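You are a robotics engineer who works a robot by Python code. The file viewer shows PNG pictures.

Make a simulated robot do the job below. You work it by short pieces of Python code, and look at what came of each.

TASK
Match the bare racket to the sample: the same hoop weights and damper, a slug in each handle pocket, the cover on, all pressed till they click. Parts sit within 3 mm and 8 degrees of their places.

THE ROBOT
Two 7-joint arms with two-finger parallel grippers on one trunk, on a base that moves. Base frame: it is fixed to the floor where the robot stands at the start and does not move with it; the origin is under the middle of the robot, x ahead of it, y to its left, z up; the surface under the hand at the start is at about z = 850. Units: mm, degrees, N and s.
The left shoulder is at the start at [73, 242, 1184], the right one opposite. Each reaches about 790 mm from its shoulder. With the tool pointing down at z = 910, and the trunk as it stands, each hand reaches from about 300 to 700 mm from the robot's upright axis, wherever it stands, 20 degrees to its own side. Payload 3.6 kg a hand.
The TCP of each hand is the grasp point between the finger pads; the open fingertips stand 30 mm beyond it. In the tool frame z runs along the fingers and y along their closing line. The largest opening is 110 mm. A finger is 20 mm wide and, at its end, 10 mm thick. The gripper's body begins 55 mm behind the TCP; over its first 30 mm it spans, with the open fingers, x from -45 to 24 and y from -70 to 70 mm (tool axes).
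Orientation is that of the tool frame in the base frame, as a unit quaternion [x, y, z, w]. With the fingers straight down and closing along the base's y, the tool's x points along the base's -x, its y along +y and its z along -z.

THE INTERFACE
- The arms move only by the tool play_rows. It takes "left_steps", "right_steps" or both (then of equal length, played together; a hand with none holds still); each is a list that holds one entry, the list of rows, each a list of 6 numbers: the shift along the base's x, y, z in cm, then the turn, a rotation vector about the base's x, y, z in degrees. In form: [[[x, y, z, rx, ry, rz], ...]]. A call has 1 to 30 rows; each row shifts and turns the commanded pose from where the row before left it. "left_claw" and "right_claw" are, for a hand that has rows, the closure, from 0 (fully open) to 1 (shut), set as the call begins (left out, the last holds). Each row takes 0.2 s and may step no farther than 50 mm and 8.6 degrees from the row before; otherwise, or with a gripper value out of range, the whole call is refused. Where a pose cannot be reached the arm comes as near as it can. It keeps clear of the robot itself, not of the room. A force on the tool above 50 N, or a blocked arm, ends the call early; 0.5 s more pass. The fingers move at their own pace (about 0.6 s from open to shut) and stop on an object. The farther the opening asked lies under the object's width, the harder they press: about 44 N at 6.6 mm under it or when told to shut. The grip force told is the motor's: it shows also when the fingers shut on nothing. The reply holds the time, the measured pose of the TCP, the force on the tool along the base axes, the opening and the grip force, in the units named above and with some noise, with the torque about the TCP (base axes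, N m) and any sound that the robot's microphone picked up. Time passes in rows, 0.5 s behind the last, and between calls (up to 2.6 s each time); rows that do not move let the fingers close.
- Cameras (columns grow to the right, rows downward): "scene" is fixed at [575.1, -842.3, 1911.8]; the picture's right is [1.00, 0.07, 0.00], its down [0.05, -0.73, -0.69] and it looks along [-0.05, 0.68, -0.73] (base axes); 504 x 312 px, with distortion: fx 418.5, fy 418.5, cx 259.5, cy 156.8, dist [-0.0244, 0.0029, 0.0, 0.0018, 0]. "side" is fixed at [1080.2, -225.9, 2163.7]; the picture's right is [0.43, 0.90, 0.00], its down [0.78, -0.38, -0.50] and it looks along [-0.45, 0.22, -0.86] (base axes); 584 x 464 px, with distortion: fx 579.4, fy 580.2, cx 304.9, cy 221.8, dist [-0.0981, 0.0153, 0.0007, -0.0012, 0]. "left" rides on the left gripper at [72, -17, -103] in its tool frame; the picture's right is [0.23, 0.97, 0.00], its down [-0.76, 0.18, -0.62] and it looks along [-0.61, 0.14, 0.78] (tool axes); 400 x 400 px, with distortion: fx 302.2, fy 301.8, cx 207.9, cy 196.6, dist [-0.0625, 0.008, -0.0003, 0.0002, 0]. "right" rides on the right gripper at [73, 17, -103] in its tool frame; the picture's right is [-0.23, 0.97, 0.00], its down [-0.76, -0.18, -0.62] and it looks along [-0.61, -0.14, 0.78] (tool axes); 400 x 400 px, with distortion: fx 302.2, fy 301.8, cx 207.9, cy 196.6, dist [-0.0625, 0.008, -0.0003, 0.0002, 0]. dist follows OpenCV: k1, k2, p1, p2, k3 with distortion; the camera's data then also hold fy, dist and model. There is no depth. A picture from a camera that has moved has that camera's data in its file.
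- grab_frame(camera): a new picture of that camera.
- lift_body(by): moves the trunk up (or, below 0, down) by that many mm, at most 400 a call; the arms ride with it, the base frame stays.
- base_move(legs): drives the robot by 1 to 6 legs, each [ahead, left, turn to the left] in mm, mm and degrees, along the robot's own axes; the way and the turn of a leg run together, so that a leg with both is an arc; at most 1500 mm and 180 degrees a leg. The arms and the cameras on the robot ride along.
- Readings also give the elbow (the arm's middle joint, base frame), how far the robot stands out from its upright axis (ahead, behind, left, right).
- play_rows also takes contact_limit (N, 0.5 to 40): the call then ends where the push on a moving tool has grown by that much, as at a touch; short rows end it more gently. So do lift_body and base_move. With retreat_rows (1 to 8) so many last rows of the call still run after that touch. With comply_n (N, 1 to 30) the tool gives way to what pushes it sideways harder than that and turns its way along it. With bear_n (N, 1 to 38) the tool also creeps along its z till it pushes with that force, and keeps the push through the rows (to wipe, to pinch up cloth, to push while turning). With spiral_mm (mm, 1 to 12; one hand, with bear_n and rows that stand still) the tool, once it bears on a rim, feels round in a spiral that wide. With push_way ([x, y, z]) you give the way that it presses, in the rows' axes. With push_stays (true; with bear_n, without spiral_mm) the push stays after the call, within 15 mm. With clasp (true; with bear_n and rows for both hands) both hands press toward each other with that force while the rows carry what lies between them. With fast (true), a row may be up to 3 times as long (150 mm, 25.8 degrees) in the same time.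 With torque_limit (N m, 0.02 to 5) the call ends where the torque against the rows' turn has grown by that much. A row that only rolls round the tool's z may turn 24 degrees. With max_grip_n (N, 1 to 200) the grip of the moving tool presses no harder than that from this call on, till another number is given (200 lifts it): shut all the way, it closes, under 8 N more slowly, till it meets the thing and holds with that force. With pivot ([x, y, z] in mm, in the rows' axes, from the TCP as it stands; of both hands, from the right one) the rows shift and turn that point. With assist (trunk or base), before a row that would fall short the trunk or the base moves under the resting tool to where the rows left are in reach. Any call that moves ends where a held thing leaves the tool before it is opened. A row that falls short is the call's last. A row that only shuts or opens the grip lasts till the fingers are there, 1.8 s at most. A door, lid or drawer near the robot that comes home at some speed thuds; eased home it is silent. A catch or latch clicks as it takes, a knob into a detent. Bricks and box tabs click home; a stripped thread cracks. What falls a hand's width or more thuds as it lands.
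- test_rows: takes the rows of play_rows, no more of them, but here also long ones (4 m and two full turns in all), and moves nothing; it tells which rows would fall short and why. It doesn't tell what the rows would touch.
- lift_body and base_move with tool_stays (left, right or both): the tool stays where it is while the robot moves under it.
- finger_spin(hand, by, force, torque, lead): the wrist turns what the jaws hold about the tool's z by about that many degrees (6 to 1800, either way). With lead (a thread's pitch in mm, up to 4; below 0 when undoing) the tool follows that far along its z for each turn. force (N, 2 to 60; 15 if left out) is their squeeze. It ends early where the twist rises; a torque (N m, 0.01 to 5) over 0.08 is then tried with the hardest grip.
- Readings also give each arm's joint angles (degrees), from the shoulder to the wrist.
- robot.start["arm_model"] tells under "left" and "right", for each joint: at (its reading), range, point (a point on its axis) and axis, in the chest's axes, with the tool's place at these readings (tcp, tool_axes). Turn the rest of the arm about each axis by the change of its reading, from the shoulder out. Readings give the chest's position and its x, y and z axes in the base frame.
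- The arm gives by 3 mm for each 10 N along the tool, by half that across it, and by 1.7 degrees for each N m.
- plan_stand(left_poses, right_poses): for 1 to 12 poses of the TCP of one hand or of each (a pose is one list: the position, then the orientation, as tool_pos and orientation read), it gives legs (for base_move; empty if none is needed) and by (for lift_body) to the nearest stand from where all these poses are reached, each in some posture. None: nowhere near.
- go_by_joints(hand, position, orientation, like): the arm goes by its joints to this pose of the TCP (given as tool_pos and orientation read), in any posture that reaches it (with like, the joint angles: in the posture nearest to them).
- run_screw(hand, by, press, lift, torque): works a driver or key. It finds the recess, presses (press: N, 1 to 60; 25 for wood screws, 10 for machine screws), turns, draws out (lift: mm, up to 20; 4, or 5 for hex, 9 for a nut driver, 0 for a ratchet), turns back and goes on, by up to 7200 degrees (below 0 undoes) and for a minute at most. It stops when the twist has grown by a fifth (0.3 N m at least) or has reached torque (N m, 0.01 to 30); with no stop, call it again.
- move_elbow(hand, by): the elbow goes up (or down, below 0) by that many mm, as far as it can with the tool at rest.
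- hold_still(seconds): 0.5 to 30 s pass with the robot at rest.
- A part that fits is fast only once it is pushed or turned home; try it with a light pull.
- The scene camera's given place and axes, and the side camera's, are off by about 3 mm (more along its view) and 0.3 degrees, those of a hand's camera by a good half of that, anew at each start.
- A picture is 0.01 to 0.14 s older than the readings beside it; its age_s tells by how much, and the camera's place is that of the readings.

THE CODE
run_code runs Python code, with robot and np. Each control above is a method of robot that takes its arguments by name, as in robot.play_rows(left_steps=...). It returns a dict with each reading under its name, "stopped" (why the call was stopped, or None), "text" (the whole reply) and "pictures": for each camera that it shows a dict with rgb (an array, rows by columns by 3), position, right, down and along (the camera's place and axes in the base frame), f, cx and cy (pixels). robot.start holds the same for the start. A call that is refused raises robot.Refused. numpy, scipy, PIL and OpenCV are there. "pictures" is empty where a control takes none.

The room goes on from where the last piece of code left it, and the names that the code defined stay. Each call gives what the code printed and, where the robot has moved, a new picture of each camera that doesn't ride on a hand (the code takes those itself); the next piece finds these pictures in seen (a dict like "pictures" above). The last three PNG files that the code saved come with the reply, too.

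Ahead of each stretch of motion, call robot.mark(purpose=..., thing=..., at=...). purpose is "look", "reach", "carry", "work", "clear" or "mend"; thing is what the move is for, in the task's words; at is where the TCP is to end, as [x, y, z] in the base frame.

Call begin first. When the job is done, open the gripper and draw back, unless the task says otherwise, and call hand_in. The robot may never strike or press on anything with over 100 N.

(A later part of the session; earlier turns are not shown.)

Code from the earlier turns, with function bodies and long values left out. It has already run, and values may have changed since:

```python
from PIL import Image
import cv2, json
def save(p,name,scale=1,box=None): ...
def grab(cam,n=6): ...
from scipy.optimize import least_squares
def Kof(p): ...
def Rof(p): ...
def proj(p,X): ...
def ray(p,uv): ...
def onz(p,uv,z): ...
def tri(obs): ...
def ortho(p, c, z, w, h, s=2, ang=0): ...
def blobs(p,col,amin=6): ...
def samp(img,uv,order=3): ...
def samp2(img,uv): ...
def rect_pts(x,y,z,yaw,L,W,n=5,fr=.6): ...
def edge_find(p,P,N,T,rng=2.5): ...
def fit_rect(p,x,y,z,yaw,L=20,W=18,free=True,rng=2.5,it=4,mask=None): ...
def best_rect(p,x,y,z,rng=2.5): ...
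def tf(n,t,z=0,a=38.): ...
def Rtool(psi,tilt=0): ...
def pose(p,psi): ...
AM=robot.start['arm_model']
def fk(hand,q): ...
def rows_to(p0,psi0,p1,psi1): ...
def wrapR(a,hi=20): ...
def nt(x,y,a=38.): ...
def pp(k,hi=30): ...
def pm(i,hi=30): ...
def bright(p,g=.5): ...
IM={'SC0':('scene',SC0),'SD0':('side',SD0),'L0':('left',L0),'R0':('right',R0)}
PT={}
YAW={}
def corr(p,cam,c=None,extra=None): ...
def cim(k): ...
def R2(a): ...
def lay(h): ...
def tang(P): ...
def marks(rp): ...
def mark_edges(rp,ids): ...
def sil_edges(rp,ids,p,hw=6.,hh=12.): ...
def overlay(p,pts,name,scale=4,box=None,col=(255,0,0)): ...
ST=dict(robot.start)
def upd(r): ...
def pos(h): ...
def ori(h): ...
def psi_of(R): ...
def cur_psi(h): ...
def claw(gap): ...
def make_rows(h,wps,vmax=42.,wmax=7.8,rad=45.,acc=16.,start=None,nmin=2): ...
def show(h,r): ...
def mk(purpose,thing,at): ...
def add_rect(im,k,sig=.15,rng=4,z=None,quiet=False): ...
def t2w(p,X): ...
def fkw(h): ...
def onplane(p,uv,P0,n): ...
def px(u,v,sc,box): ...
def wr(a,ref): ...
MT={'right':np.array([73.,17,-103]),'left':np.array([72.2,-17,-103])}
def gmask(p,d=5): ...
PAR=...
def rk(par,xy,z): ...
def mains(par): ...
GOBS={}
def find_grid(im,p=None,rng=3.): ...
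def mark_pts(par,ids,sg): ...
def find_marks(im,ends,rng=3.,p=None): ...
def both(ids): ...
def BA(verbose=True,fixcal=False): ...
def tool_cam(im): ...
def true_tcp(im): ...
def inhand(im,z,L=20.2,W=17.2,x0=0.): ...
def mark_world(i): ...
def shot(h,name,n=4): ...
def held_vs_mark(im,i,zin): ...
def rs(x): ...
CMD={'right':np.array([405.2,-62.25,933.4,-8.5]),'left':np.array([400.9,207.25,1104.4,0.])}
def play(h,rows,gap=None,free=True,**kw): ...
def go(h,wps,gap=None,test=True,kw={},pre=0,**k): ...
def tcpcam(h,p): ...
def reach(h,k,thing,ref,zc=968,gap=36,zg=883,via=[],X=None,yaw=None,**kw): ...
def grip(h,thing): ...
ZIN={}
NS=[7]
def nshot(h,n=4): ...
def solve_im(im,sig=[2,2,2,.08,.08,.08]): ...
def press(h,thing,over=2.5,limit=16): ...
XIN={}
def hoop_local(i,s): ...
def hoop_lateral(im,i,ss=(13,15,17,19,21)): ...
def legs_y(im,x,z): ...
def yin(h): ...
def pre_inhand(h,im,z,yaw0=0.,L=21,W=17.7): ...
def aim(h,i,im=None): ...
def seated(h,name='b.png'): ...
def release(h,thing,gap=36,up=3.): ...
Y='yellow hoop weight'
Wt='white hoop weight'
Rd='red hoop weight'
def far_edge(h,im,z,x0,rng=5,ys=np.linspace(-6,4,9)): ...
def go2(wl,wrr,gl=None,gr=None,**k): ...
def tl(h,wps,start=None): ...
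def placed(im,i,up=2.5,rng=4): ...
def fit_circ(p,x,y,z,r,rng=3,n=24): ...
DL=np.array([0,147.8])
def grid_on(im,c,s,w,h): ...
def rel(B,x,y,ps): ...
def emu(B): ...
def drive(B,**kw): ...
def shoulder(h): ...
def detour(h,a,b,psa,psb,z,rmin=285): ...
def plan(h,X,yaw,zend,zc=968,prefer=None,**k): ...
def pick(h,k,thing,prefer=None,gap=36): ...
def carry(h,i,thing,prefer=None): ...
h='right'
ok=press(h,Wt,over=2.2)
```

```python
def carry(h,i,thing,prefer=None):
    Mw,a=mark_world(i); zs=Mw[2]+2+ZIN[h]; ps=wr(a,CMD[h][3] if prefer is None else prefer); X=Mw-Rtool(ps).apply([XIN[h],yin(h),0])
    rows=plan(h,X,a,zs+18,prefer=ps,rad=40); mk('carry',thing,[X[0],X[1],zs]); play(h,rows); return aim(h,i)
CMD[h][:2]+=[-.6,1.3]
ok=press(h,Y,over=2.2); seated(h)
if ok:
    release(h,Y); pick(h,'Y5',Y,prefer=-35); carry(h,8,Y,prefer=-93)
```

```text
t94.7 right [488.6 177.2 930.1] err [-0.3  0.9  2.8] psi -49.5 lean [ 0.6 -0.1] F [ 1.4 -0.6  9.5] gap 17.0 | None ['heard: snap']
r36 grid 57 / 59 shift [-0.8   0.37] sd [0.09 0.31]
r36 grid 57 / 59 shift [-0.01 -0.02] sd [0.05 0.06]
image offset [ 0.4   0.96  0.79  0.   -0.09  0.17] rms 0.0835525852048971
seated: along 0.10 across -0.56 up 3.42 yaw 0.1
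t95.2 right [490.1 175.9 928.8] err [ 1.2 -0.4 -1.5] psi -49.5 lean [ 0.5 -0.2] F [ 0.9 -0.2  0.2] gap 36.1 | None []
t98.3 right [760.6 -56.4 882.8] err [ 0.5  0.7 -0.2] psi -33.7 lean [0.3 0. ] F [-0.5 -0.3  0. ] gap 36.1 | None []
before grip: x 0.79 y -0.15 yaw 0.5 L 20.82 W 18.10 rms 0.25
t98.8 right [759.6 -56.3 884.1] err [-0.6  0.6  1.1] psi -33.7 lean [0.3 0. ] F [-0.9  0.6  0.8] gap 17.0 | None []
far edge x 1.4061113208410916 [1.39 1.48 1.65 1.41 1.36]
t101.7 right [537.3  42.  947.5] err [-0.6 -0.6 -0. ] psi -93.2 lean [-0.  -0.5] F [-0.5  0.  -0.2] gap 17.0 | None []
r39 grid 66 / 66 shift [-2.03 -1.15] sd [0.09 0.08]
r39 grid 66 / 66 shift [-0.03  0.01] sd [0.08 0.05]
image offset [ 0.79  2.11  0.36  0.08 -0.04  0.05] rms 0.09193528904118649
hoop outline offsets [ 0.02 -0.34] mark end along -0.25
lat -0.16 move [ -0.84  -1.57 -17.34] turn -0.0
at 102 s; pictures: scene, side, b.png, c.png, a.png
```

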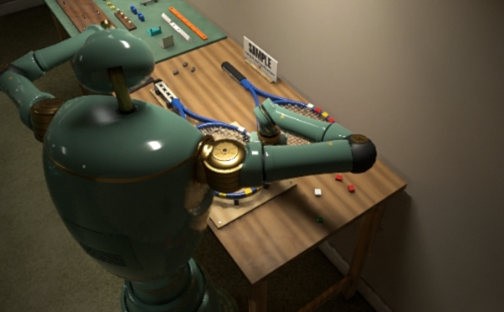

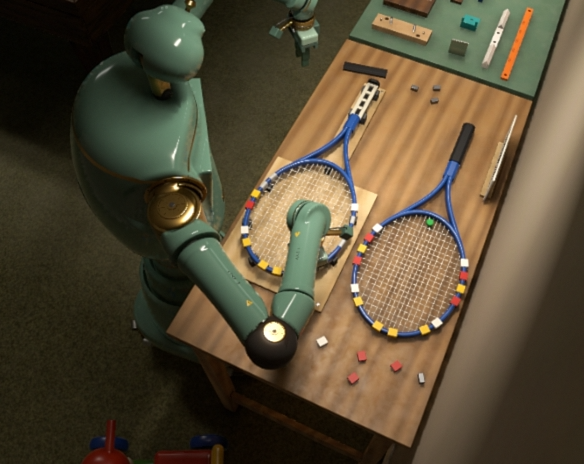

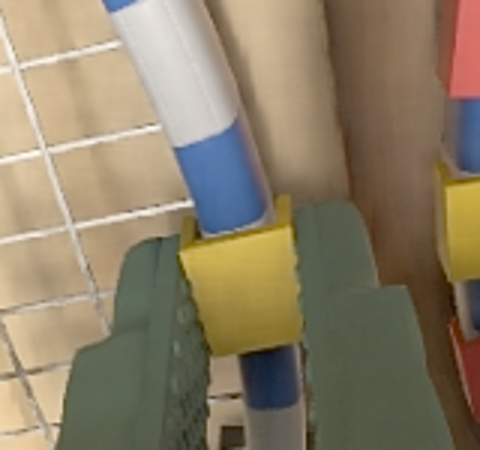

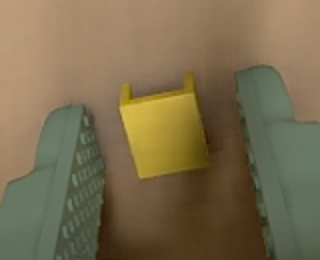

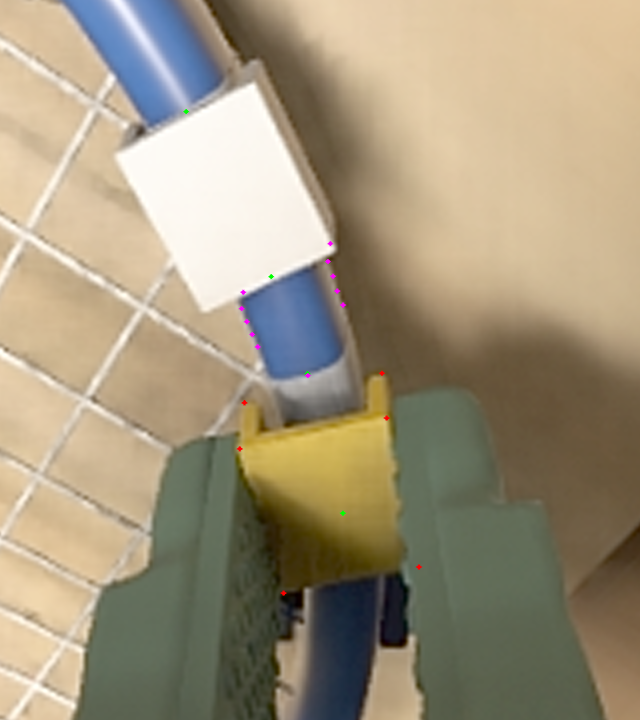

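```python
placed('r39',9)
ok=press(h,Y,over=2.); seated(h)
if ok:
    release(h,Y); pick(h,'W3',Wt,prefer=-87); carry(h,0,Wt,prefer=-72)
```

```text
r39 mark 9 along 0.16 across 0.18 yaw 0.1 L 21.12 W 17.94 rms 0.41
t103.2 right [536.3  41.5 930.6] err [-0.6  0.6  2.4] psi -93.1 lean [ 0.3 -0.3] F [1.  0.5 5.3] gap 17.0 | None ['heard: snap']
r40 grid 54 / 54 shift [-1.66 -0.82] sd [0.19 0.2 ]
r40 grid 54 / 54 shift [-0.01  0.01] sd [0.07 0.04]
image offset [ 1.02  2.06  1.04  0.07 -0.08  0.09] rms 0.09653053814114554
seated: along 0.46 across 0.00 up 3.72 yaw 0.1
t103.9 right [536.3  41.3 932. ] err [-0.6  0.4  0.8] psi -93.1 lean [ 0.3 -0.3] F [-0.9  0.7 -0.2] gap 35.8 | None []
t106.2 right [701.   -0.9 881.9] err [ 0.1 -1.3 -1.1] psi -86.9 lean [0.2 0. ] F [-0.7  0.5 -0.6] gap 35.8 | None []
before grip: x -0.57 y -1.97 yaw -1.2 L 21.28 W 17.90 rms 0.44
t106.9 right [701.3  -0.6 881.5] err [ 0.4 -0.7 -1.3] psi -86.9 lean [ 0.2 -0.2] F [ 0.1 -0.1 -0.1] gap 17.1 | None []
far edge x -2.4496343905778986 [-2.4  -2.34 -2.45 -2.45 -2.53]
t110.6 right [252.4  77.4 947.9] err [ 1.  -0.2  0.5] psi -71.6 lean [ 0.3 -0. ] F [-0.5  0.7 -0.3] gap 16.7 | None []
r43 grid 43 / 43 shift [-0.92 -1.28] sd [0.12 0.3 ]
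r43 grid 43 / 43 shift [ 0.   -0.01] sd [0.07 0.05]
image offset [-0.82  2.01  0.89 -0.03 -0.05  0.07] rms 0.09494546289348416
hoop outline offsets [-0.19 -1.  ] mark end along 0.98
lat -0.60 move [  0.16  -1.22 -19.89] turn -0.0
at 111 s; pictures: scene, side, b.png, c.png, a.png
```

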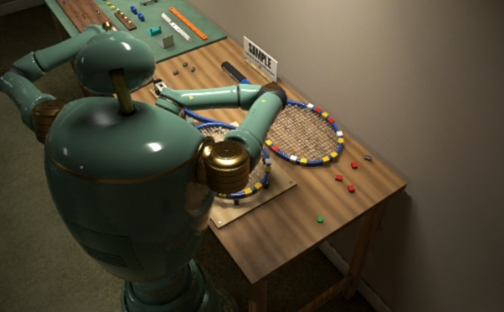

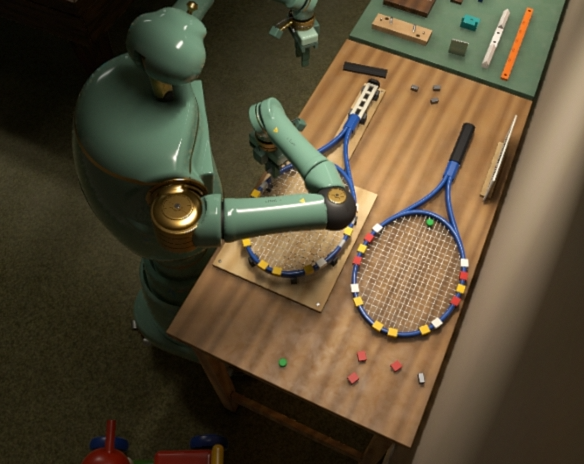

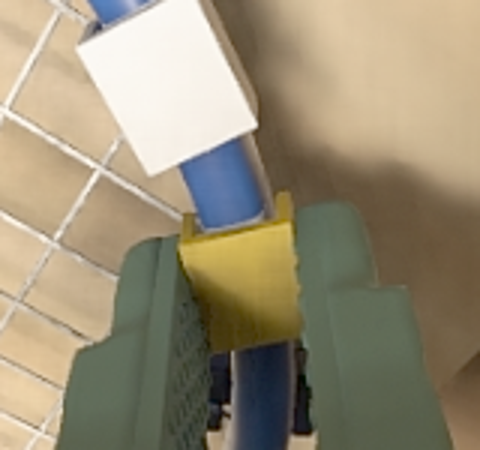

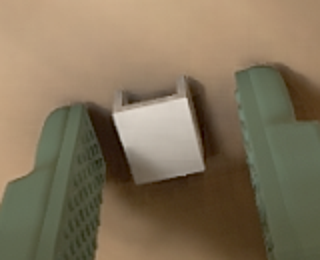

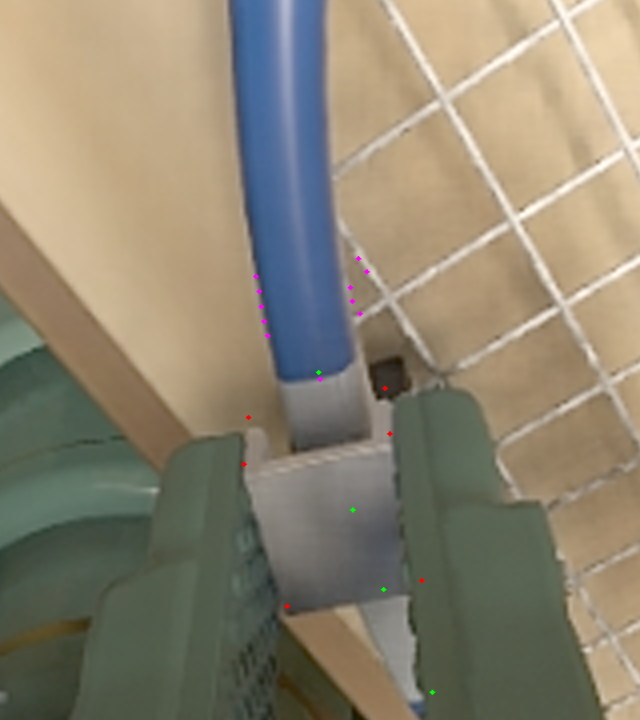

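```python
ZIN[h]-=.7; XIN[h]=far_edge(h,'r43',ZIN[h],-2,3); aim(h,0,'r43')
def pick(h,k,thing,prefer=None,gap=36):
    X=PT[k]; rows=plan(h,X,YAW[k],883.5,prefer=prefer); mk('reach',thing,[X[0],X[1],883]); play(h,rows,gap)
    im=nshot(h); v,e=pre_inhand(h,im,CMD[h][2]-PAR['zt'][0]); save(bright(IM[im][1],.6),'c.png',2,(130,90,290,220))
    assert abs(v[0])<4 and abs(v[1])<5 and abs(v[2])<10 and v[3]>v[4]+1 and e<.7
    r=grip(h,thing); assert 15<r[h+'_finger_gap']<19
    im=nshot(h); ZIN[h]=(CMD[h][2]+IM[im][1]['tcp'][2])/2-PAR['zt'][0]; x=far_edge(h,im,ZIN[h],XIN[h],3,np.linspace(-5,3,5))
    if abs(x-XIN[h])<2.5: XIN[h]=x
ok=press(h,Wt,over=2.); seated(h)
if ok:
    release(h,Wt); pick(h,'R1',Rd,prefer=-17); carry(h,12,Rd,prefer=-40)
```

```text
far edge x -1.7978027579919598 [-1.69 -1.8  -1.79 -1.74 -1.81 -1.91 -1.92 -1.78 -1.94]
r43 grid 43 / 43 shift [-0.92 -1.28] sd [0.12 0.3 ]
r43 grid 43 / 43 shift [ 0.   -0.01] sd [0.07 0.05]
image offset [-0.82  2.01  0.89 -0.03 -0.05  0.07] rms 0.09494546289348416
hoop outline offsets [-0.19 -1.  ] mark end along 0.98
lat -0.60 move [ -0.23  -0.05 -20.59] turn -0.0
t112.1 right [250.8  77.9 928.5] err [-0.5  0.3  3.6] psi -71.6 lean [0.2 0. ] F [ 0.1 -1.7 11.4] gap 16.7 | None ['heard: snap']
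r44 grid 29 / 29 shift [0.06 0.52] sd [0.1  0.25]
r44 grid 32 / 32 shift [ 0.01 -0.  ] sd [0.2  0.12]
image offset [-0.29 -0.06  0.68 -0.07 -0.05  0.06] rms 0.30344827837318555
seated: along 0.54 across -0.43 up 3.00 yaw 0.1
t112.8 right [252.2  78.5 928.4] err [0.9 0.9 0.5] psi -71.6 lean [0.1 0.1] F [0.9 0.2 0.8] gap 35.8 | None []
t116.6 right [773.5  69.1 882.5] err [ 1.4  1.7 -1. ] psi -16.0 lean [0.4 0.1] F [-0.1  0.1  0.2] gap 35.8 | None []
before grip: x 1.74 y -1.99 yaw 0.0 L 21.01 W 18.20 rms 0.40
t117.2 right [772.8  68.7 883.7] err [0.4 0.9 0.4] psi -16.0 lean [0.4 0.1] F [-0.9 -0.2  0. ] gap 17.1 | None []
far edge x 2.019908138000048 [1.76 2.04 2.02 2.01 2.07]
t120.3 right [463.1 201.7 947.6] err [-0.8 -0.8 -0.5] psi -40.0 lean [ 0.3 -0.1] F [ 0.9  0.1 -0.8] gap 17.1 | None []
r47 grid 82 / 82 shift [-1.26 -0.34] sd [0.16 0.31]
r47 grid 81 / 81 shift [ 0.01 -0.01] sd [0.14 0.12]
image offset [ 0.06  1.67  0.34 -0.06 -0.08  0.2 ] rms 0.1824119651312133
hoop outline offsets [-0.25 -0.43] mark end along -0.51
lat -0.34 move [  0.86  -0.81 -18.97] turn -0.1
at 120 s; pictures: scene, side, b.png, c.png, a.png
```

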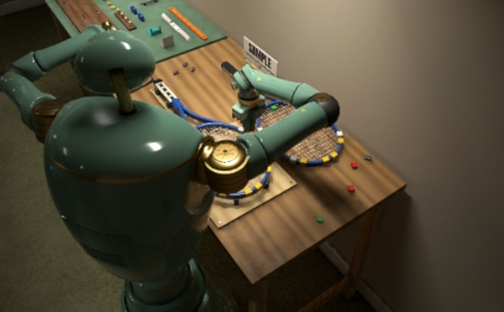

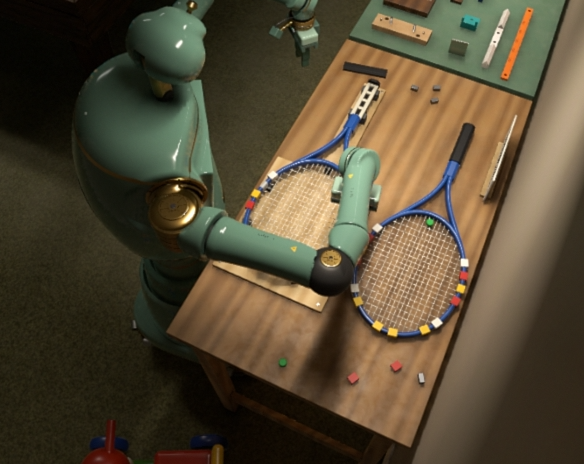

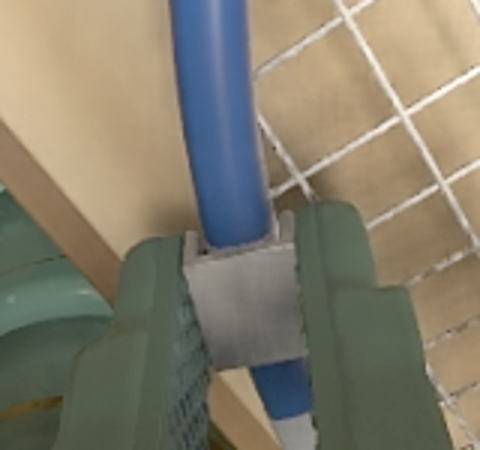

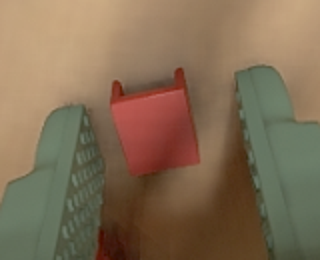

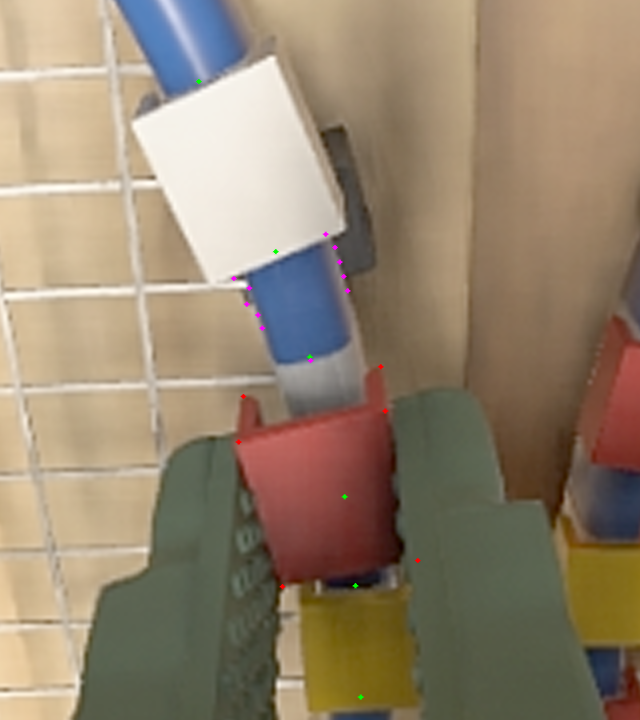

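```python
placed('r47',13)
ok=press(h,Rd,over=1.7); seated(h)
if ok:
    release(h,Rd); pick(h,'R3',Rd,prefer=-80); carry(h,10,Rd,prefer=-59)
```

```text
r47 mark 13 along -0.17 across -0.25 yaw -0.3 L 21.13 W 17.86 rms 0.08
t121.7 right [464.1 201.1 931.5] err [-0.5 -0.4  4.2] psi -40.0 lean [ 0.4 -0. ] F [ 0.3 -1.8  8.7] gap 17.1 | None ['heard: snap']
r48 grid 61 / 61 shift [-0.47 -1.27] sd [0.19 0.21]
r48 grid 62 / 62 shift [0.   0.01] sd [0.19 0.16]
image offset [-0.72  1.68 -0.4  -0.17 -0.11  0.01] rms 0.27133628945608124
seated: along -0.27 across -0.29 up 3.04 yaw 0.0
t122.6 right [464.2 201.2 931.2] err [-0.4 -0.3  0.9] psi -40.0 lean [ 0.4 -0. ] F [-0.6  0.4 -0.4] gap 35.7 | None []
t125.7 right [808.   26.1 885.3] err [-0.9  0.9  1.8] psi -80.0 lean [-0.1 -0.2] F [-0.5 -0.3 -0.5] gap 35.7 | None []
before grip: x -0.29 y -1.11 yaw -0.9 L 20.88 W 17.70 rms 0.24
t126.3 right [808.3  26.6 885.7] err [-0.4  1.2  1.8] psi -80.1 lean [ 0.2 -0.3] F [ 0.2 -0.3 -0.1] gap 17.2 | None []
far edge x -2.3261672492712506 [-2.28 -2.33 -2.12 -2.35 -2.47]
t129.2 right [508.  150.1 949.1] err [-0.1 -0.6 -0.3] psi -59.1 lean [ 0.5 -0. ] F [0.  0.8 0.2] gap 16.9 | None []
r51 grid 78 / 78 shift [0.09 0.19] sd [0.08 0.09]
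r51 grid 78 / 79 shift [-0.01  0.  ] sd [0.07 0.06]
image offset [-0.25  0.03  0.18 -0.03 -0.11  0.01] rms 0.08542498319301402
hoop outline offsets [-0.2  -0.48] mark end along -0.60
lat -0.34 move [  0.64   0.7  -18.06] turn 0.0
at 129 s; pictures: scene, side, b.png, c.png, a.png
```

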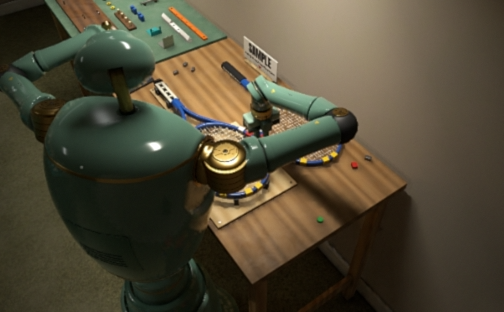

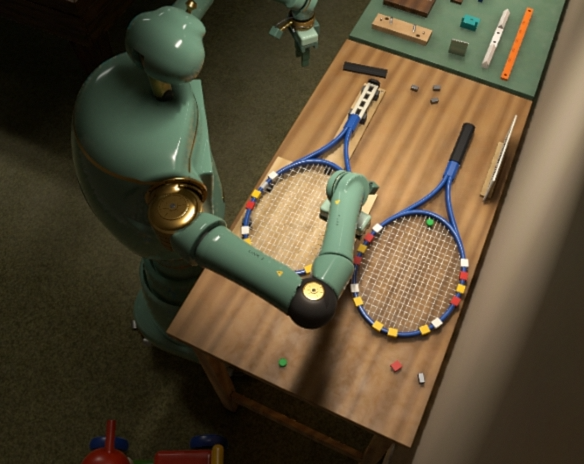

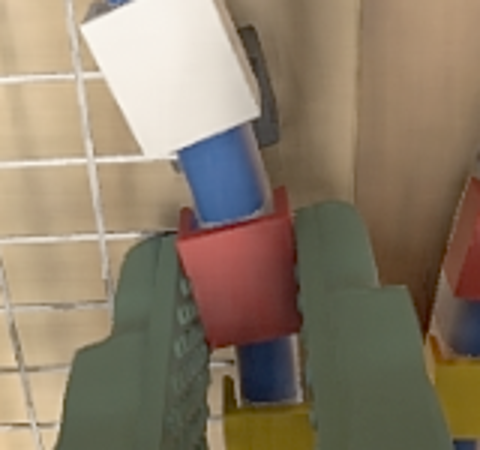

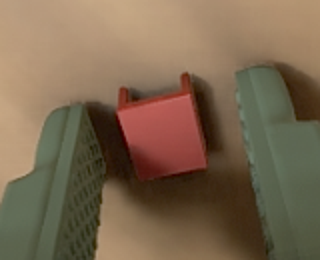

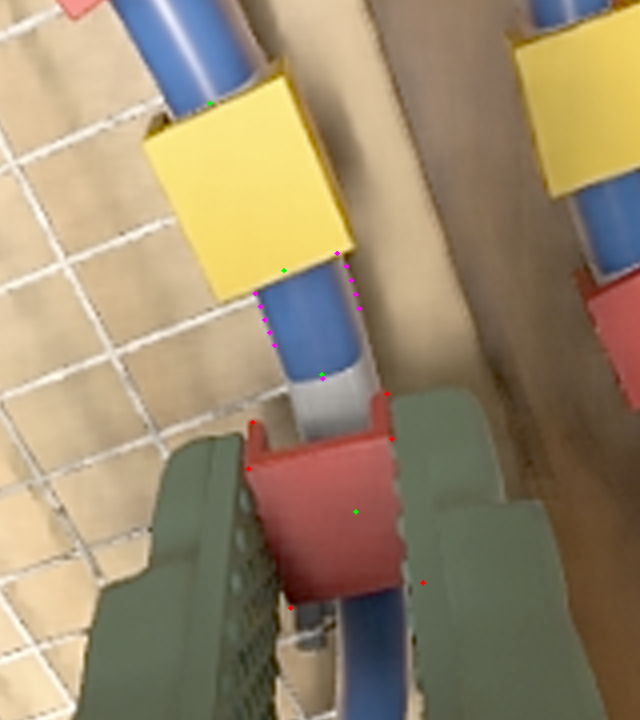

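```python
placed('r51',11)
ok=press(h,Rd,over=1.7); seated(h)
if ok:
    release(h,Rd); pick(h,'R2',Rd,prefer=-82); print(NS); carry(h,1,Rd,prefer=-62)
```

```text
r51 mark 11 along -0.03 across -0.31 yaw 0.3 L 21.12 W 17.76 rms 0.30
t130.6 right [509.6 151.9 931.8] err [0.9 0.6 2.3] psi -59.2 lean [ 0.1 -0.2] F [ 2.  -1.4  6.5] gap 16.9 | None ['heard: snap']
r52 grid 59 / 59 shift [-0.02 -0.22] sd [0.24 0.16]
r52 grid 59 / 59 shift [-0.01  0.01] sd [0.12 0.12]
image offset [-0.6  -0.35 -0.28  0.05 -0.13  0.01] rms 0.18272140983413282
seated: along 0.08 across -0.82 up 2.92 yaw -0.1
t131.3 right [509.2 152.5 932.4] err [ 0.5  1.2 -0.1] psi -59.2 lean [ 0.1 -0.3] F [ 0.1  0.9 -0.5] gap 35.9 | None []
t134.3 right [828.5 129.4 884.5] err [1.  1.8 1. ] psi -81.9 lean [ 0.4 -0.5] F [-0.6  1.  -0.3] gap 35.9 | None []
before grip: x -0.79 y -3.05 yaw -0.7 L 21.08 W 17.77 rms 0.23
t134.8 right [827.8 129.3 883. ] err [ 0.1  1.3 -0.7] psi -82.0 lean [ 0.4 -0.5] F [-0.8 -0.1  0.8] gap 17.1 | None []
far edge x -1.321423014411792 [-1.32 -1.22 -1.27 -1.41 -1.33]
[54]
t138.9 right [265.   46.3 946.9] err [-0.4  0.9 -0.9] psi -61.8 lean [0.2 0. ] F [ 1.  -0.2  0.4] gap 17.1 | None []
r55 grid 41 / 41 shift [0.89 0.2 ] sd [0.1  0.25]
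r55 grid 42 / 42 shift [-0.    0.02] sd [0.06 0.05]
image offset [-0.86 -0.06  0.59 -0.07 -0.02 -0.16] rms 0.08863237747262413
hoop outline offsets [-0.75 -0.39] mark end along 0.61
lat -0.39 move [  1.65  -0.68 -18.41] turn 0.2
at 139 s; pictures: scene, side, b.png, c.png, a.png
```

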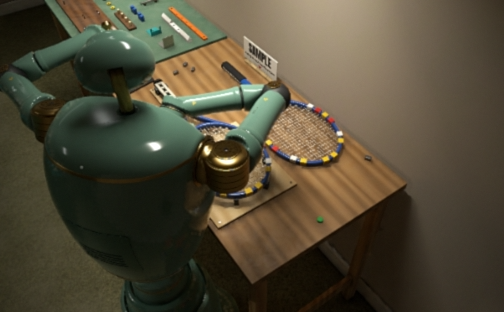

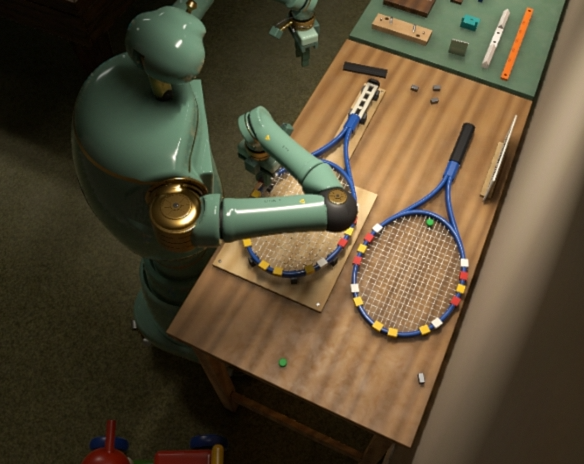

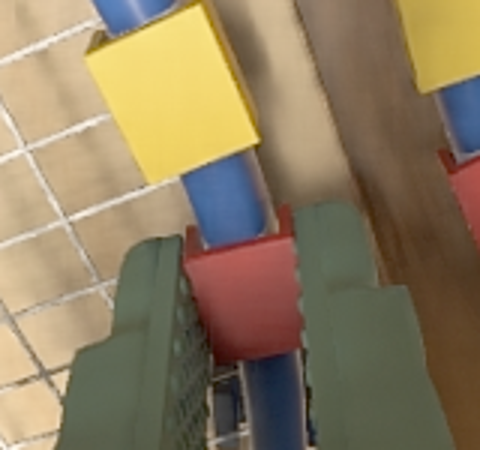

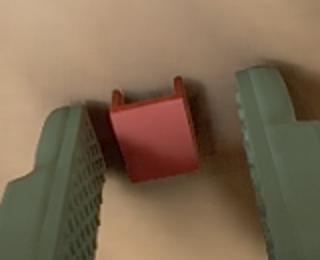

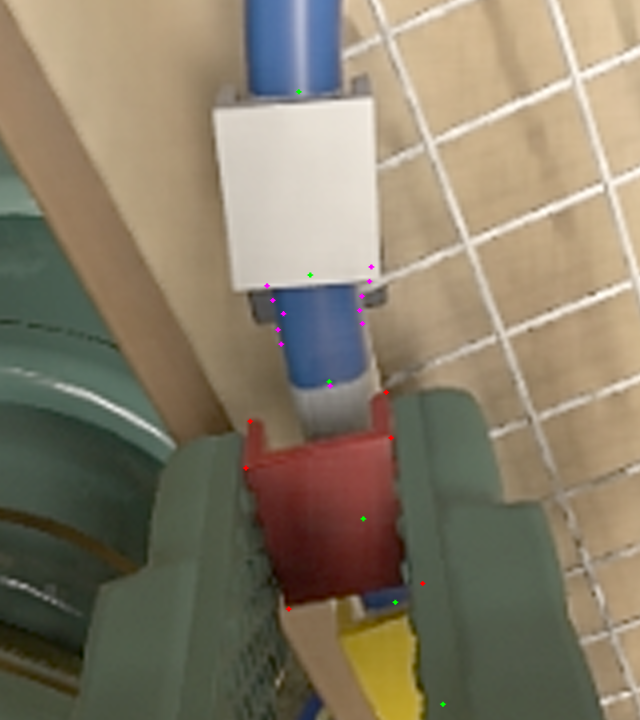

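```python
placed('r55',0)
ok=press(h,Rd,over=1.7); seated(h,'b.png')
if ok: release(h,Rd,gap=40)
def crops(X,R=35,sc=6,g=.6,ims=None):
    out=[]
    for k,(hh,p) in IM.items():
        if hh not in MT or (ims and k not in ims): continue
        q=cim(k); u=proj(q,np.array(X,float))
        if (u>5).all() and (u<395).all() and not gmask(p,1)[int(u[1]),int(u[0])]:
            c=cv2.getRectSubPix(bright(p,g),(2*R,2*R),(float(u[0]),float(u[1]))); c=cv2.resize(c,None,fx=sc,fy=sc,interpolation=cv2.INTER_CUBIC); cv2.putText(c,k,(5,25),0,.8,(255,255,255),2); out.append(c); print(k,u,p['tcp'])
    return out
o=crops([708,-103,857]); Image.fromarray(np.concatenate(o[:4],1)).save('a.png') if o else None
o=crops([878,163,857]); Image.fromarray(np.concatenate(o[:4],1)).save('c.png') if o else None
```

```text
r55 mark 0 along 0.45 across -0.53 yaw 0.9 L 21.11 W 17.95 rms 0.11
t140.4 right [267.9  44.  929.9] err [ 0.9 -0.9  2.4] psi -61.8 lean [0.2 0.1] F [-1.9  1.1  8.5] gap 17.1 | None ['heard: snap']
r56 grid 30 / 30 shift [ 0.39 -0.8 ] sd [0.1  0.13]
r56 grid 31 / 31 shift [0.01 0.01] sd [0.04 0.05]
image offset [-0.92  0.73  0.3  -0.02 -0.01 -0.15] rms 0.08450445107172035
seated: along 0.68 across -0.19 up 2.86 yaw -0.2
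t141.2 right [267.7  43.9 929.8] err [ 0.7 -1.  -0.7] psi -61.8 lean [ 0.2 -0.3] F [-0.1  0.7 -0.6] gap 40.0 | None []
r33 [386.21 183.2 ] [842.31  74.06 882.62]
r34 [382.62 184.66] [841.34  75.39 883.44]
r53 [321.96  74.56] [828.05 128.12 884.24]
r54 [323.45  75.55] [827.83 128.16 882.7 ]
at 141 s; pictures: scene, side, b.png, c.png
```

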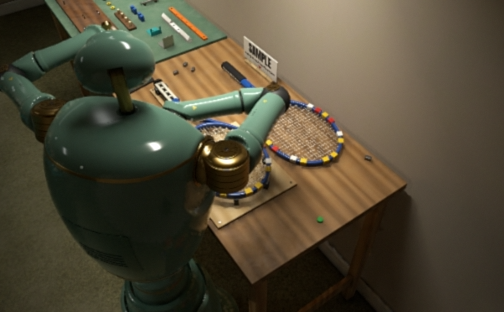

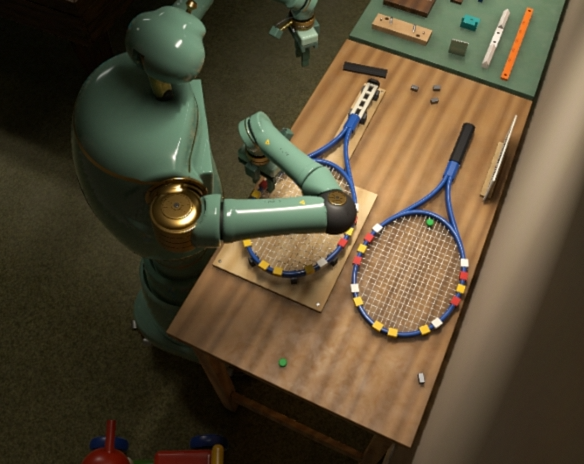

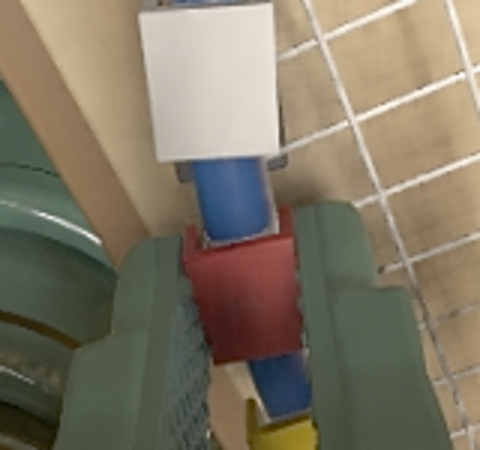

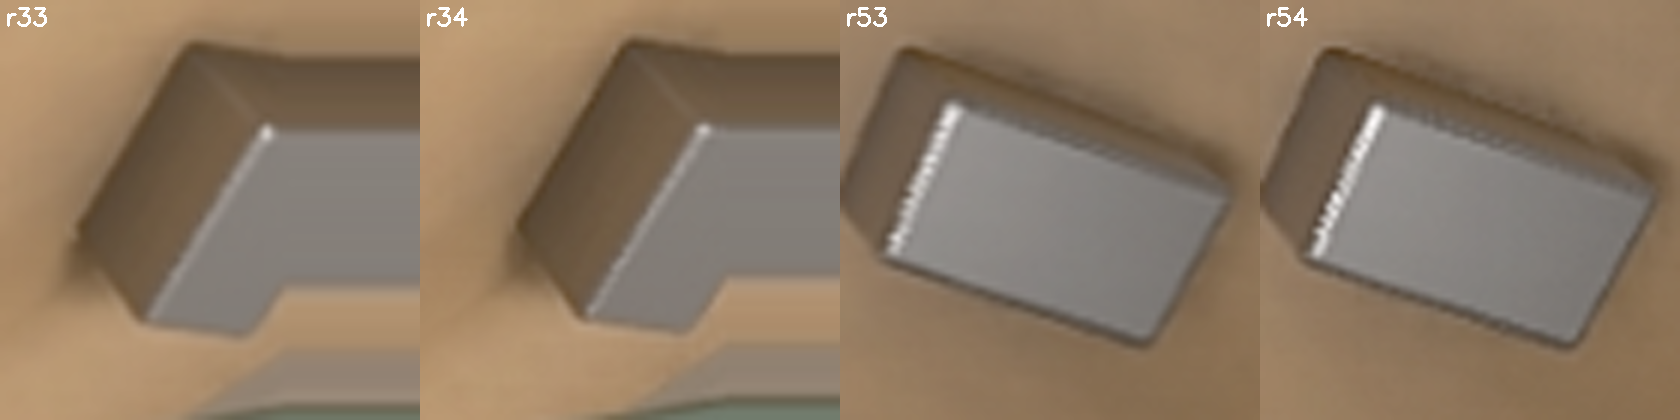

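```python
def gmask_save(p,d): return np.zeros((400,400),bool)
_g=gmask; gmask=gmask_save
o=crops([708,-103,857],R=35,sc=6,ims=['R0','r7','r10','r13','r16','r29','r37','r41','r49','r45']); gmask=_g
Image.fromarray(np.concatenate(o[:4],1)).save('a.png')
SD4=grab('side',10); SD4['h']='side'; IM['SD4']=('side',SD4); SC4=grab('scene',10); SC4['h']='scene'; IM['SC4']=('scene',SC4)
ob=[]
for k in('SD4','SC4'):
    p=cim(k); u=min(blobs(p,'g',6),key=lambda b:np.linalg.norm(b[0]-proj(p,np.array([708,-103,860.]))))[0]; X=onz(p,u,861); v,e=fit_circ(p,X[0],X[1],861,9.5,1.6); print(k,u,v,e); ob.append((p,proj(p,np.r_[v[:2],861])))
print(tri(ob))
save(np.concatenate([cv2.getRectSubPix(bright(p,.7),(30,30),tuple(map(float,u))) for p,u in ob],1),'b.png',16)
```

```text
R0 [287.5  241.59] [ 377.29 -164.75 1112.4 ]
r16 [377.89  87.49] [631.06 -86.14 879.68]
r29 [  7.19 132.7 ] [647.36 -23.07 884.29]
r37 [ 74.22 151.93] [759.74 -57.28 883.77]
r41 [246.08 279.57] [701.29  -0.37 882.54]
r49 [ 93.62 302.71] [807.9   25.88 884.68]
SD4 [429.42 222.47] [535.1  399.57   9.6 ] 0.6837036372453352
SC4 [319.78 219.11] [ 705.52 -105.3     8.14] 0.12545328152973598
(array([648.81, 174.21, 837.55]), [array([-54.82,  74.72]), array([-18.92, -62.76])])
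at 141 s; pictures: a.png, b.png
```

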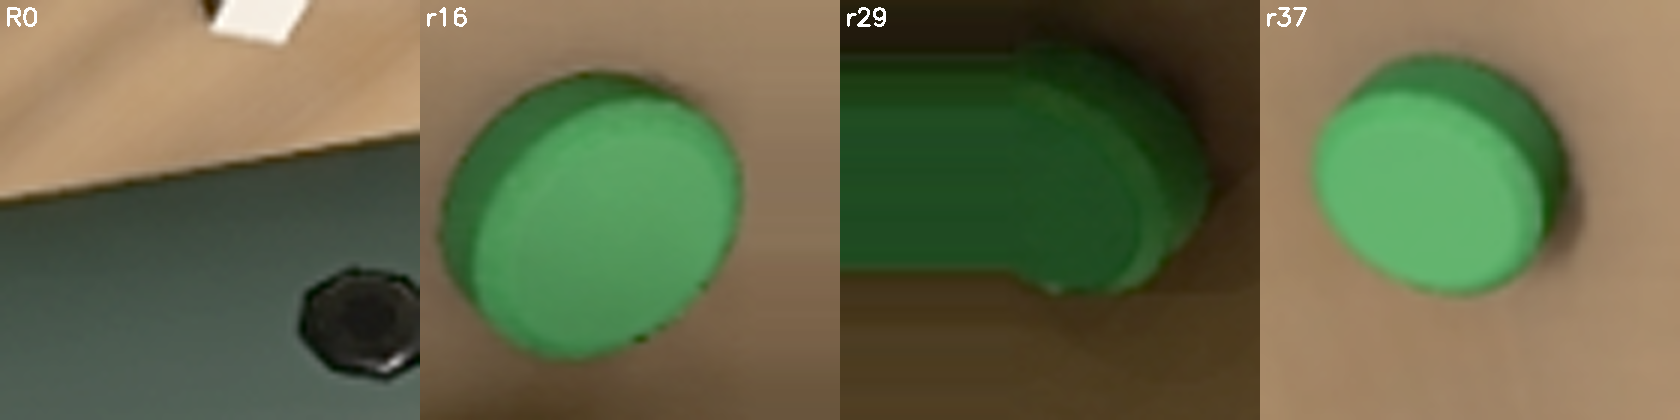

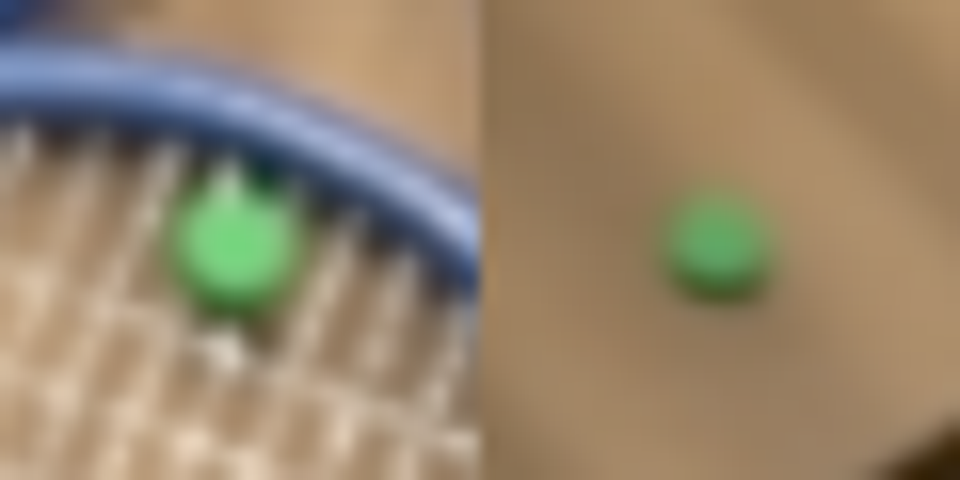

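```python
from scipy.spatial import ConvexHull
def green_contour(p,u,R=40):
    a=p['rgb'].astype(np.float32); s=4; c=cv2.getRectSubPix(a,(2*R+1,2*R+1),(float(u[0]),float(u[1]))); c=cv2.resize(c,None,fx=s,fy=s,interpolation=cv2.INTER_CUBIC)
    m=((c[...,1]-c[...,0])>3).astype(np.uint8); n,l=cv2.connectedComponents(m); m=(l==l[R*s,R*s]).astype(np.uint8)
    cs=max(cv2.findContours(m,cv2.RETR_EXTERNAL,cv2.CHAIN_APPROX_NONE)[0],key=len)[:,0]
    return (cs+.5)/s-.5-R+u
def cyl_pts(x,y,zt,zb,r,ch=1.):
    a=np.linspace(0,2*np.pi,60,endpoint=False); N=np.c_[np.cos(a),np.sin(a),0*a]
    return np.concatenate([[x,y,zt]+N*(r-ch),[x,y,zt-ch]+N*r,[x,y,zb]+N*r])
ang=np.linspace(0,2*np.pi,32,endpoint=False); DIRS=np.c_[np.cos(ang),np.sin(ang)]
obs=[]
for k in('r16','r37'):
    p=cim(k); u=proj(p,np.array([707,-104,858.])); cs=green_contour(p,np.round(u)); obs.append((p,(cs@DIRS.T).max(0)))
def rs(v): return np.concatenate([(proj(p,cyl_pts(*v))@DIRS.T).max(0)-s for p,s in obs])
s=least_squares(rs,[707,-104,861,852,10]); print(s.x,np.sqrt(np.mean(s.fun**2)))
for p,sp in obs:
    s1=least_squares(lambda v:(proj(p,cyl_pts(v[0],v[1],s.x[2],v[2],v[3]))@DIRS.T).max(0)-sp,s.x[[0,1,3,4]]); print(s1.x,np.sqrt(np.mean(s1.fun**2)))
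ob=[]
for k in('SD4','SC4'):
    p=cim(k); u=proj(p,np.array([707,-104,860.])); cs=green_contour(p,np.round(u),10); c=(cs.max(0)+cs.min(0))/2; ob.append((p,c))
print(tri(ob)); print('table',PAR['zt']-12)
```

```text
[ 704.85 -100.6   863.22  855.34    9.17] 0.3169280931801941
[ 704.87 -100.62  855.61    9.16] 0.22304247375801886
[ 704.8  -100.51  855.22    9.22] 0.2356668896492196
(array([ 705.52, -103.21,  856.05]), [array([ 0.02, -0.12]), array([0.07, 0.06])])
table [849.1]
at 141 s; pictures: none, as the robot has not moved
```

```python
Dm='damper'; X=np.array([705.3,-102.3]); rows=plan(h,X,-51,905,prefer=-51); mk('reach',Dm,[*X,885.5]); play(h,rows,40)
im=nshot(h); print(im); p=cim(im); u=proj(p,np.array([*X,859.])); save(bright(p,.7),'a.png',5,(140,70,290,200))
cs=green_contour(p,np.round(u),30); sp=(cs@DIRS.T).max(0)
for zt_ in(860,861.5,863):
    s1=least_squares(lambda v:(proj(p,cyl_pts(v[0],v[1],zt_,v[2],v[3]))@DIRS.T).max(0)-sp,[*X,854,9.3]); print(zt_,s1.x,np.sqrt(np.mean(s1.fun**2)))
obs.append((p,sp)); s=least_squares(lambda v:np.concatenate([(proj(p,cyl_pts(*v))@DIRS.T).max(0)-s for p,s in obs]),[707,-104,861,852,10]); print(s.x,np.sqrt(np.mean(s.fun**2)))
print(IM[im][1]['tcp'],CMD[h])
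```

```text
t145.1 right [ 704.1 -102.8  905.9] err [-1.2 -0.5  0.9] psi -51.3 lean [ 0.2 -0.1] F [0.2 0.3 0. ] gap 40.0 | None []
r57
860 [ 704.57 -102.58  852.16    9.51] 0.13079716624896726
861.5 [ 704.22 -101.91  853.73    9.41] 0.13079716624896273
863 [ 703.87 -101.23  855.3     9.32] 0.1307971662489757
[ 704.91 -101.84  861.4   853.6     9.37] 0.693980344336063
[ 704.62 -102.7   905.78] [ 705.06 -102.4   905.18  -51.  ]
at 145 s; pictures: scene, side, a.png
```

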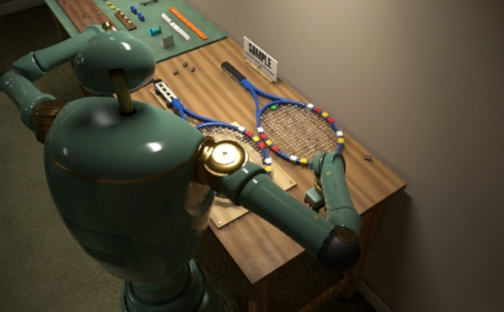

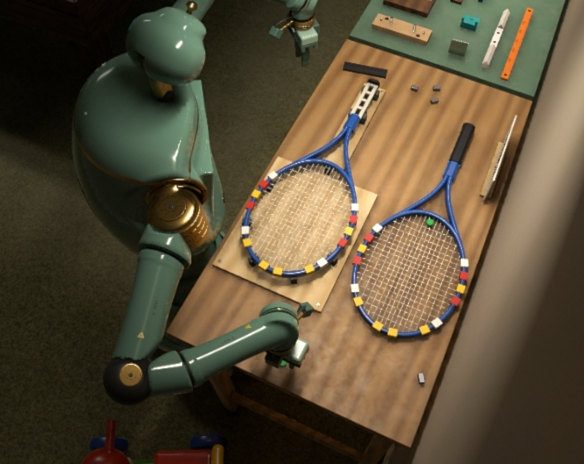

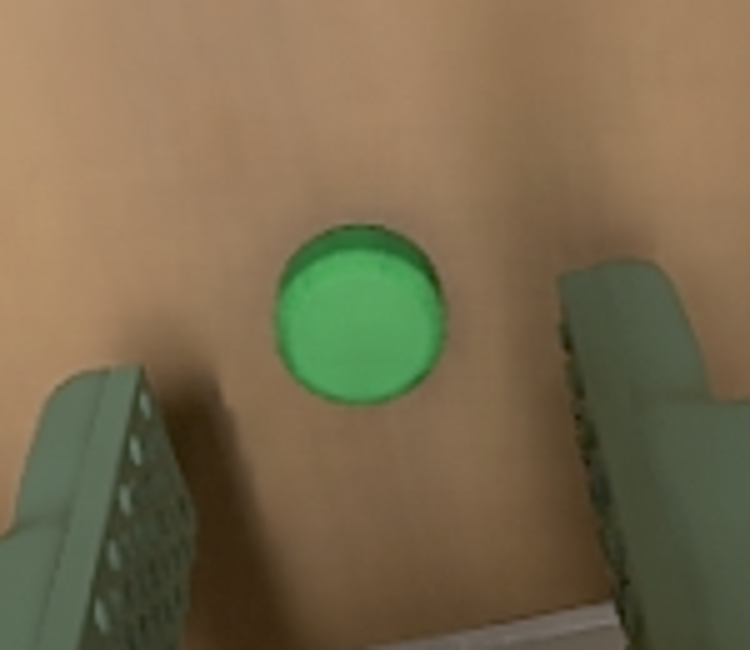

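```python
c=CMD[h]; T=IM['r57'][1]['tcp']; d=np.array([704.3,-102.0])-Rtool(-51).apply([0,yin(h),0])[:2]-T[:2]
go(h,[[c[0]+d[0],c[1]+d[1],884.5,-51]],acc=10,test=False)
r=play(h,[[0.]*6],gap=0); im=nshot(h); print(im); save(bright(IM[im][1],.7),'c.png',5,(150,100,280,210))
ZIN[h]=(CMD[h][2]+IM[im][1]['tcp'][2])/2-861.4
def disc_inhand(h,im,z):
    t=tool_cam(im); a=np.radians(np.r_[np.linspace(135,225,11)]); N=np.c_[np.cos(a),np.sin(a),0*a]; T=np.c_[-N[:,1],N[:,0],0*a]; v=np.array([0,yin(h)])
    for it in range(3):
        E,nn,st=edge_find(t,np.r_[v,z+.7]+N*9.3,N,T,4 if it==0 else 2)
        s=least_squares(lambda w:((proj(t,np.r_[w,z+.7]+N*9.3)-E)*nn).sum(1),v,loss='soft_l1',f_scale=.2); v=s.x
    print('disc in hand',v,yin(h),z,np.sqrt(np.mean(s.fun**2))); return v
v=disc_inhand(h,im,ZIN[h]); XIN[h]=v[0]
```

```text
t146.2 right [ 706.2 -102.4  883.8] err [ 1.8 -0.4 -0.7] psi -50.9 lean [ 0.2 -0.2] F [-1.3  0.1  0. ] gap 40.0 | None []
t146.7 right [ 705.8 -102.2  884. ] err [ 1.1 -0.1 -0.4] psi -50.9 lean [ 0.2 -0.2] F [ 0.   0.4 -0.3] gap 16.9 | None []
r58
disc in hand [0.46 1.17] 0.472368033413165 22.739145235403953 0.36997876176402217
at 147 s; pictures: scene, side, c.png
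```

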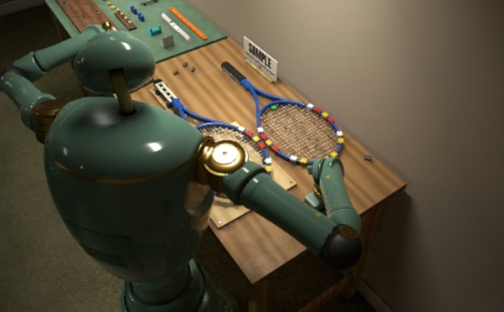

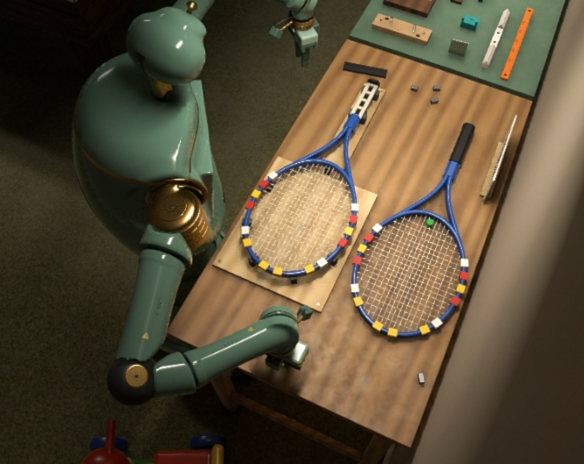

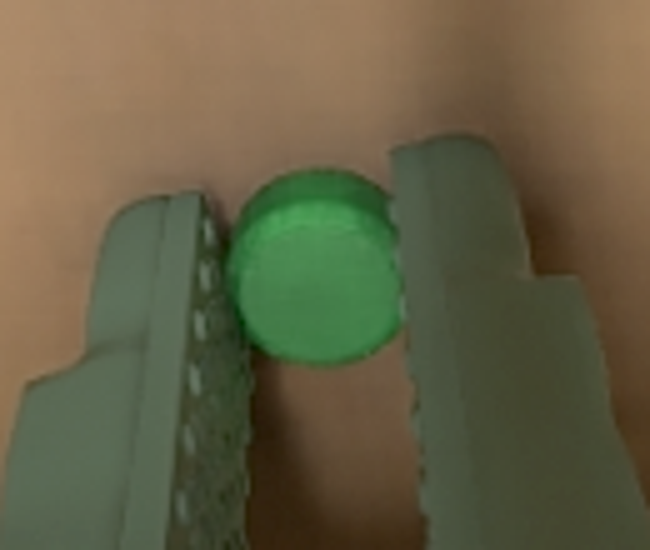

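```python
DW=rk(PAR,DL,PAR['zstr'])[0]; ps=PAR['RP'][2]-90; X=DW-Rtool(ps).apply([XIN[h],yin(h),0]); print(DW)
rows=plan(h,X,ps,942,prefer=-51,rad=40); mk('carry',Dm,[X[0],X[1],927]); play(h,rows)
im=nshot(h,6); print(im); solve_im(im); T,R=true_tcp(im); v=disc_inhand(h,im,ZIN[h]); Wc=T+R@[XIN[h],.8,ZIN[h]]; d=DW+[0,0,9]-Wc; print(d)
p=cim(im); t=tool_cam(im); q=dict(p); q['rgb']=bright(p,.7); g=GOBS[im]
overlay(q,[proj(t,cyl_pts(XIN[h],.8,ZIN[h],ZIN[h]+7.8,9.4,0)[60::3]),proj(p,rk(PAR,np.c_[mains(PAR)[g[:,0].astype(int)],PAR['CR'][g[:,1].astype(int)]],PAR['zstr'])),proj(p,rk(PAR,[[-5.25,147.8],[5.25,147.8],[0,147.8]],PAR['zstr']))],'a.png',3,(0,0,400,280))
```

```text
[294.27 210.69 894.82]
t150.5 right [292.2 209.5 943.2] err [-2.  -0.5  1.2] psi -50.9 lean [0.3 0. ] F [ 0.1 -0.1  0.1] gap 16.9 | None []
r59
r59 grid 16 / 17 shift [0.02 0.54] sd [0.36 0.24]
r59 grid 16 / 16 shift [-0.02 -0.01] sd [0.3  0.18]
image offset [ 0.31 -0.59 -0.49  0.02 -0.12 -0.06] rms 0.39764813404284916
disc in hand [0.44 0.97] 0.472368033413165 22.739145235403953 0.09734576761985334
[  1.18   0.11 -16.01]
at 151 s; pictures: scene, side, a.png
```

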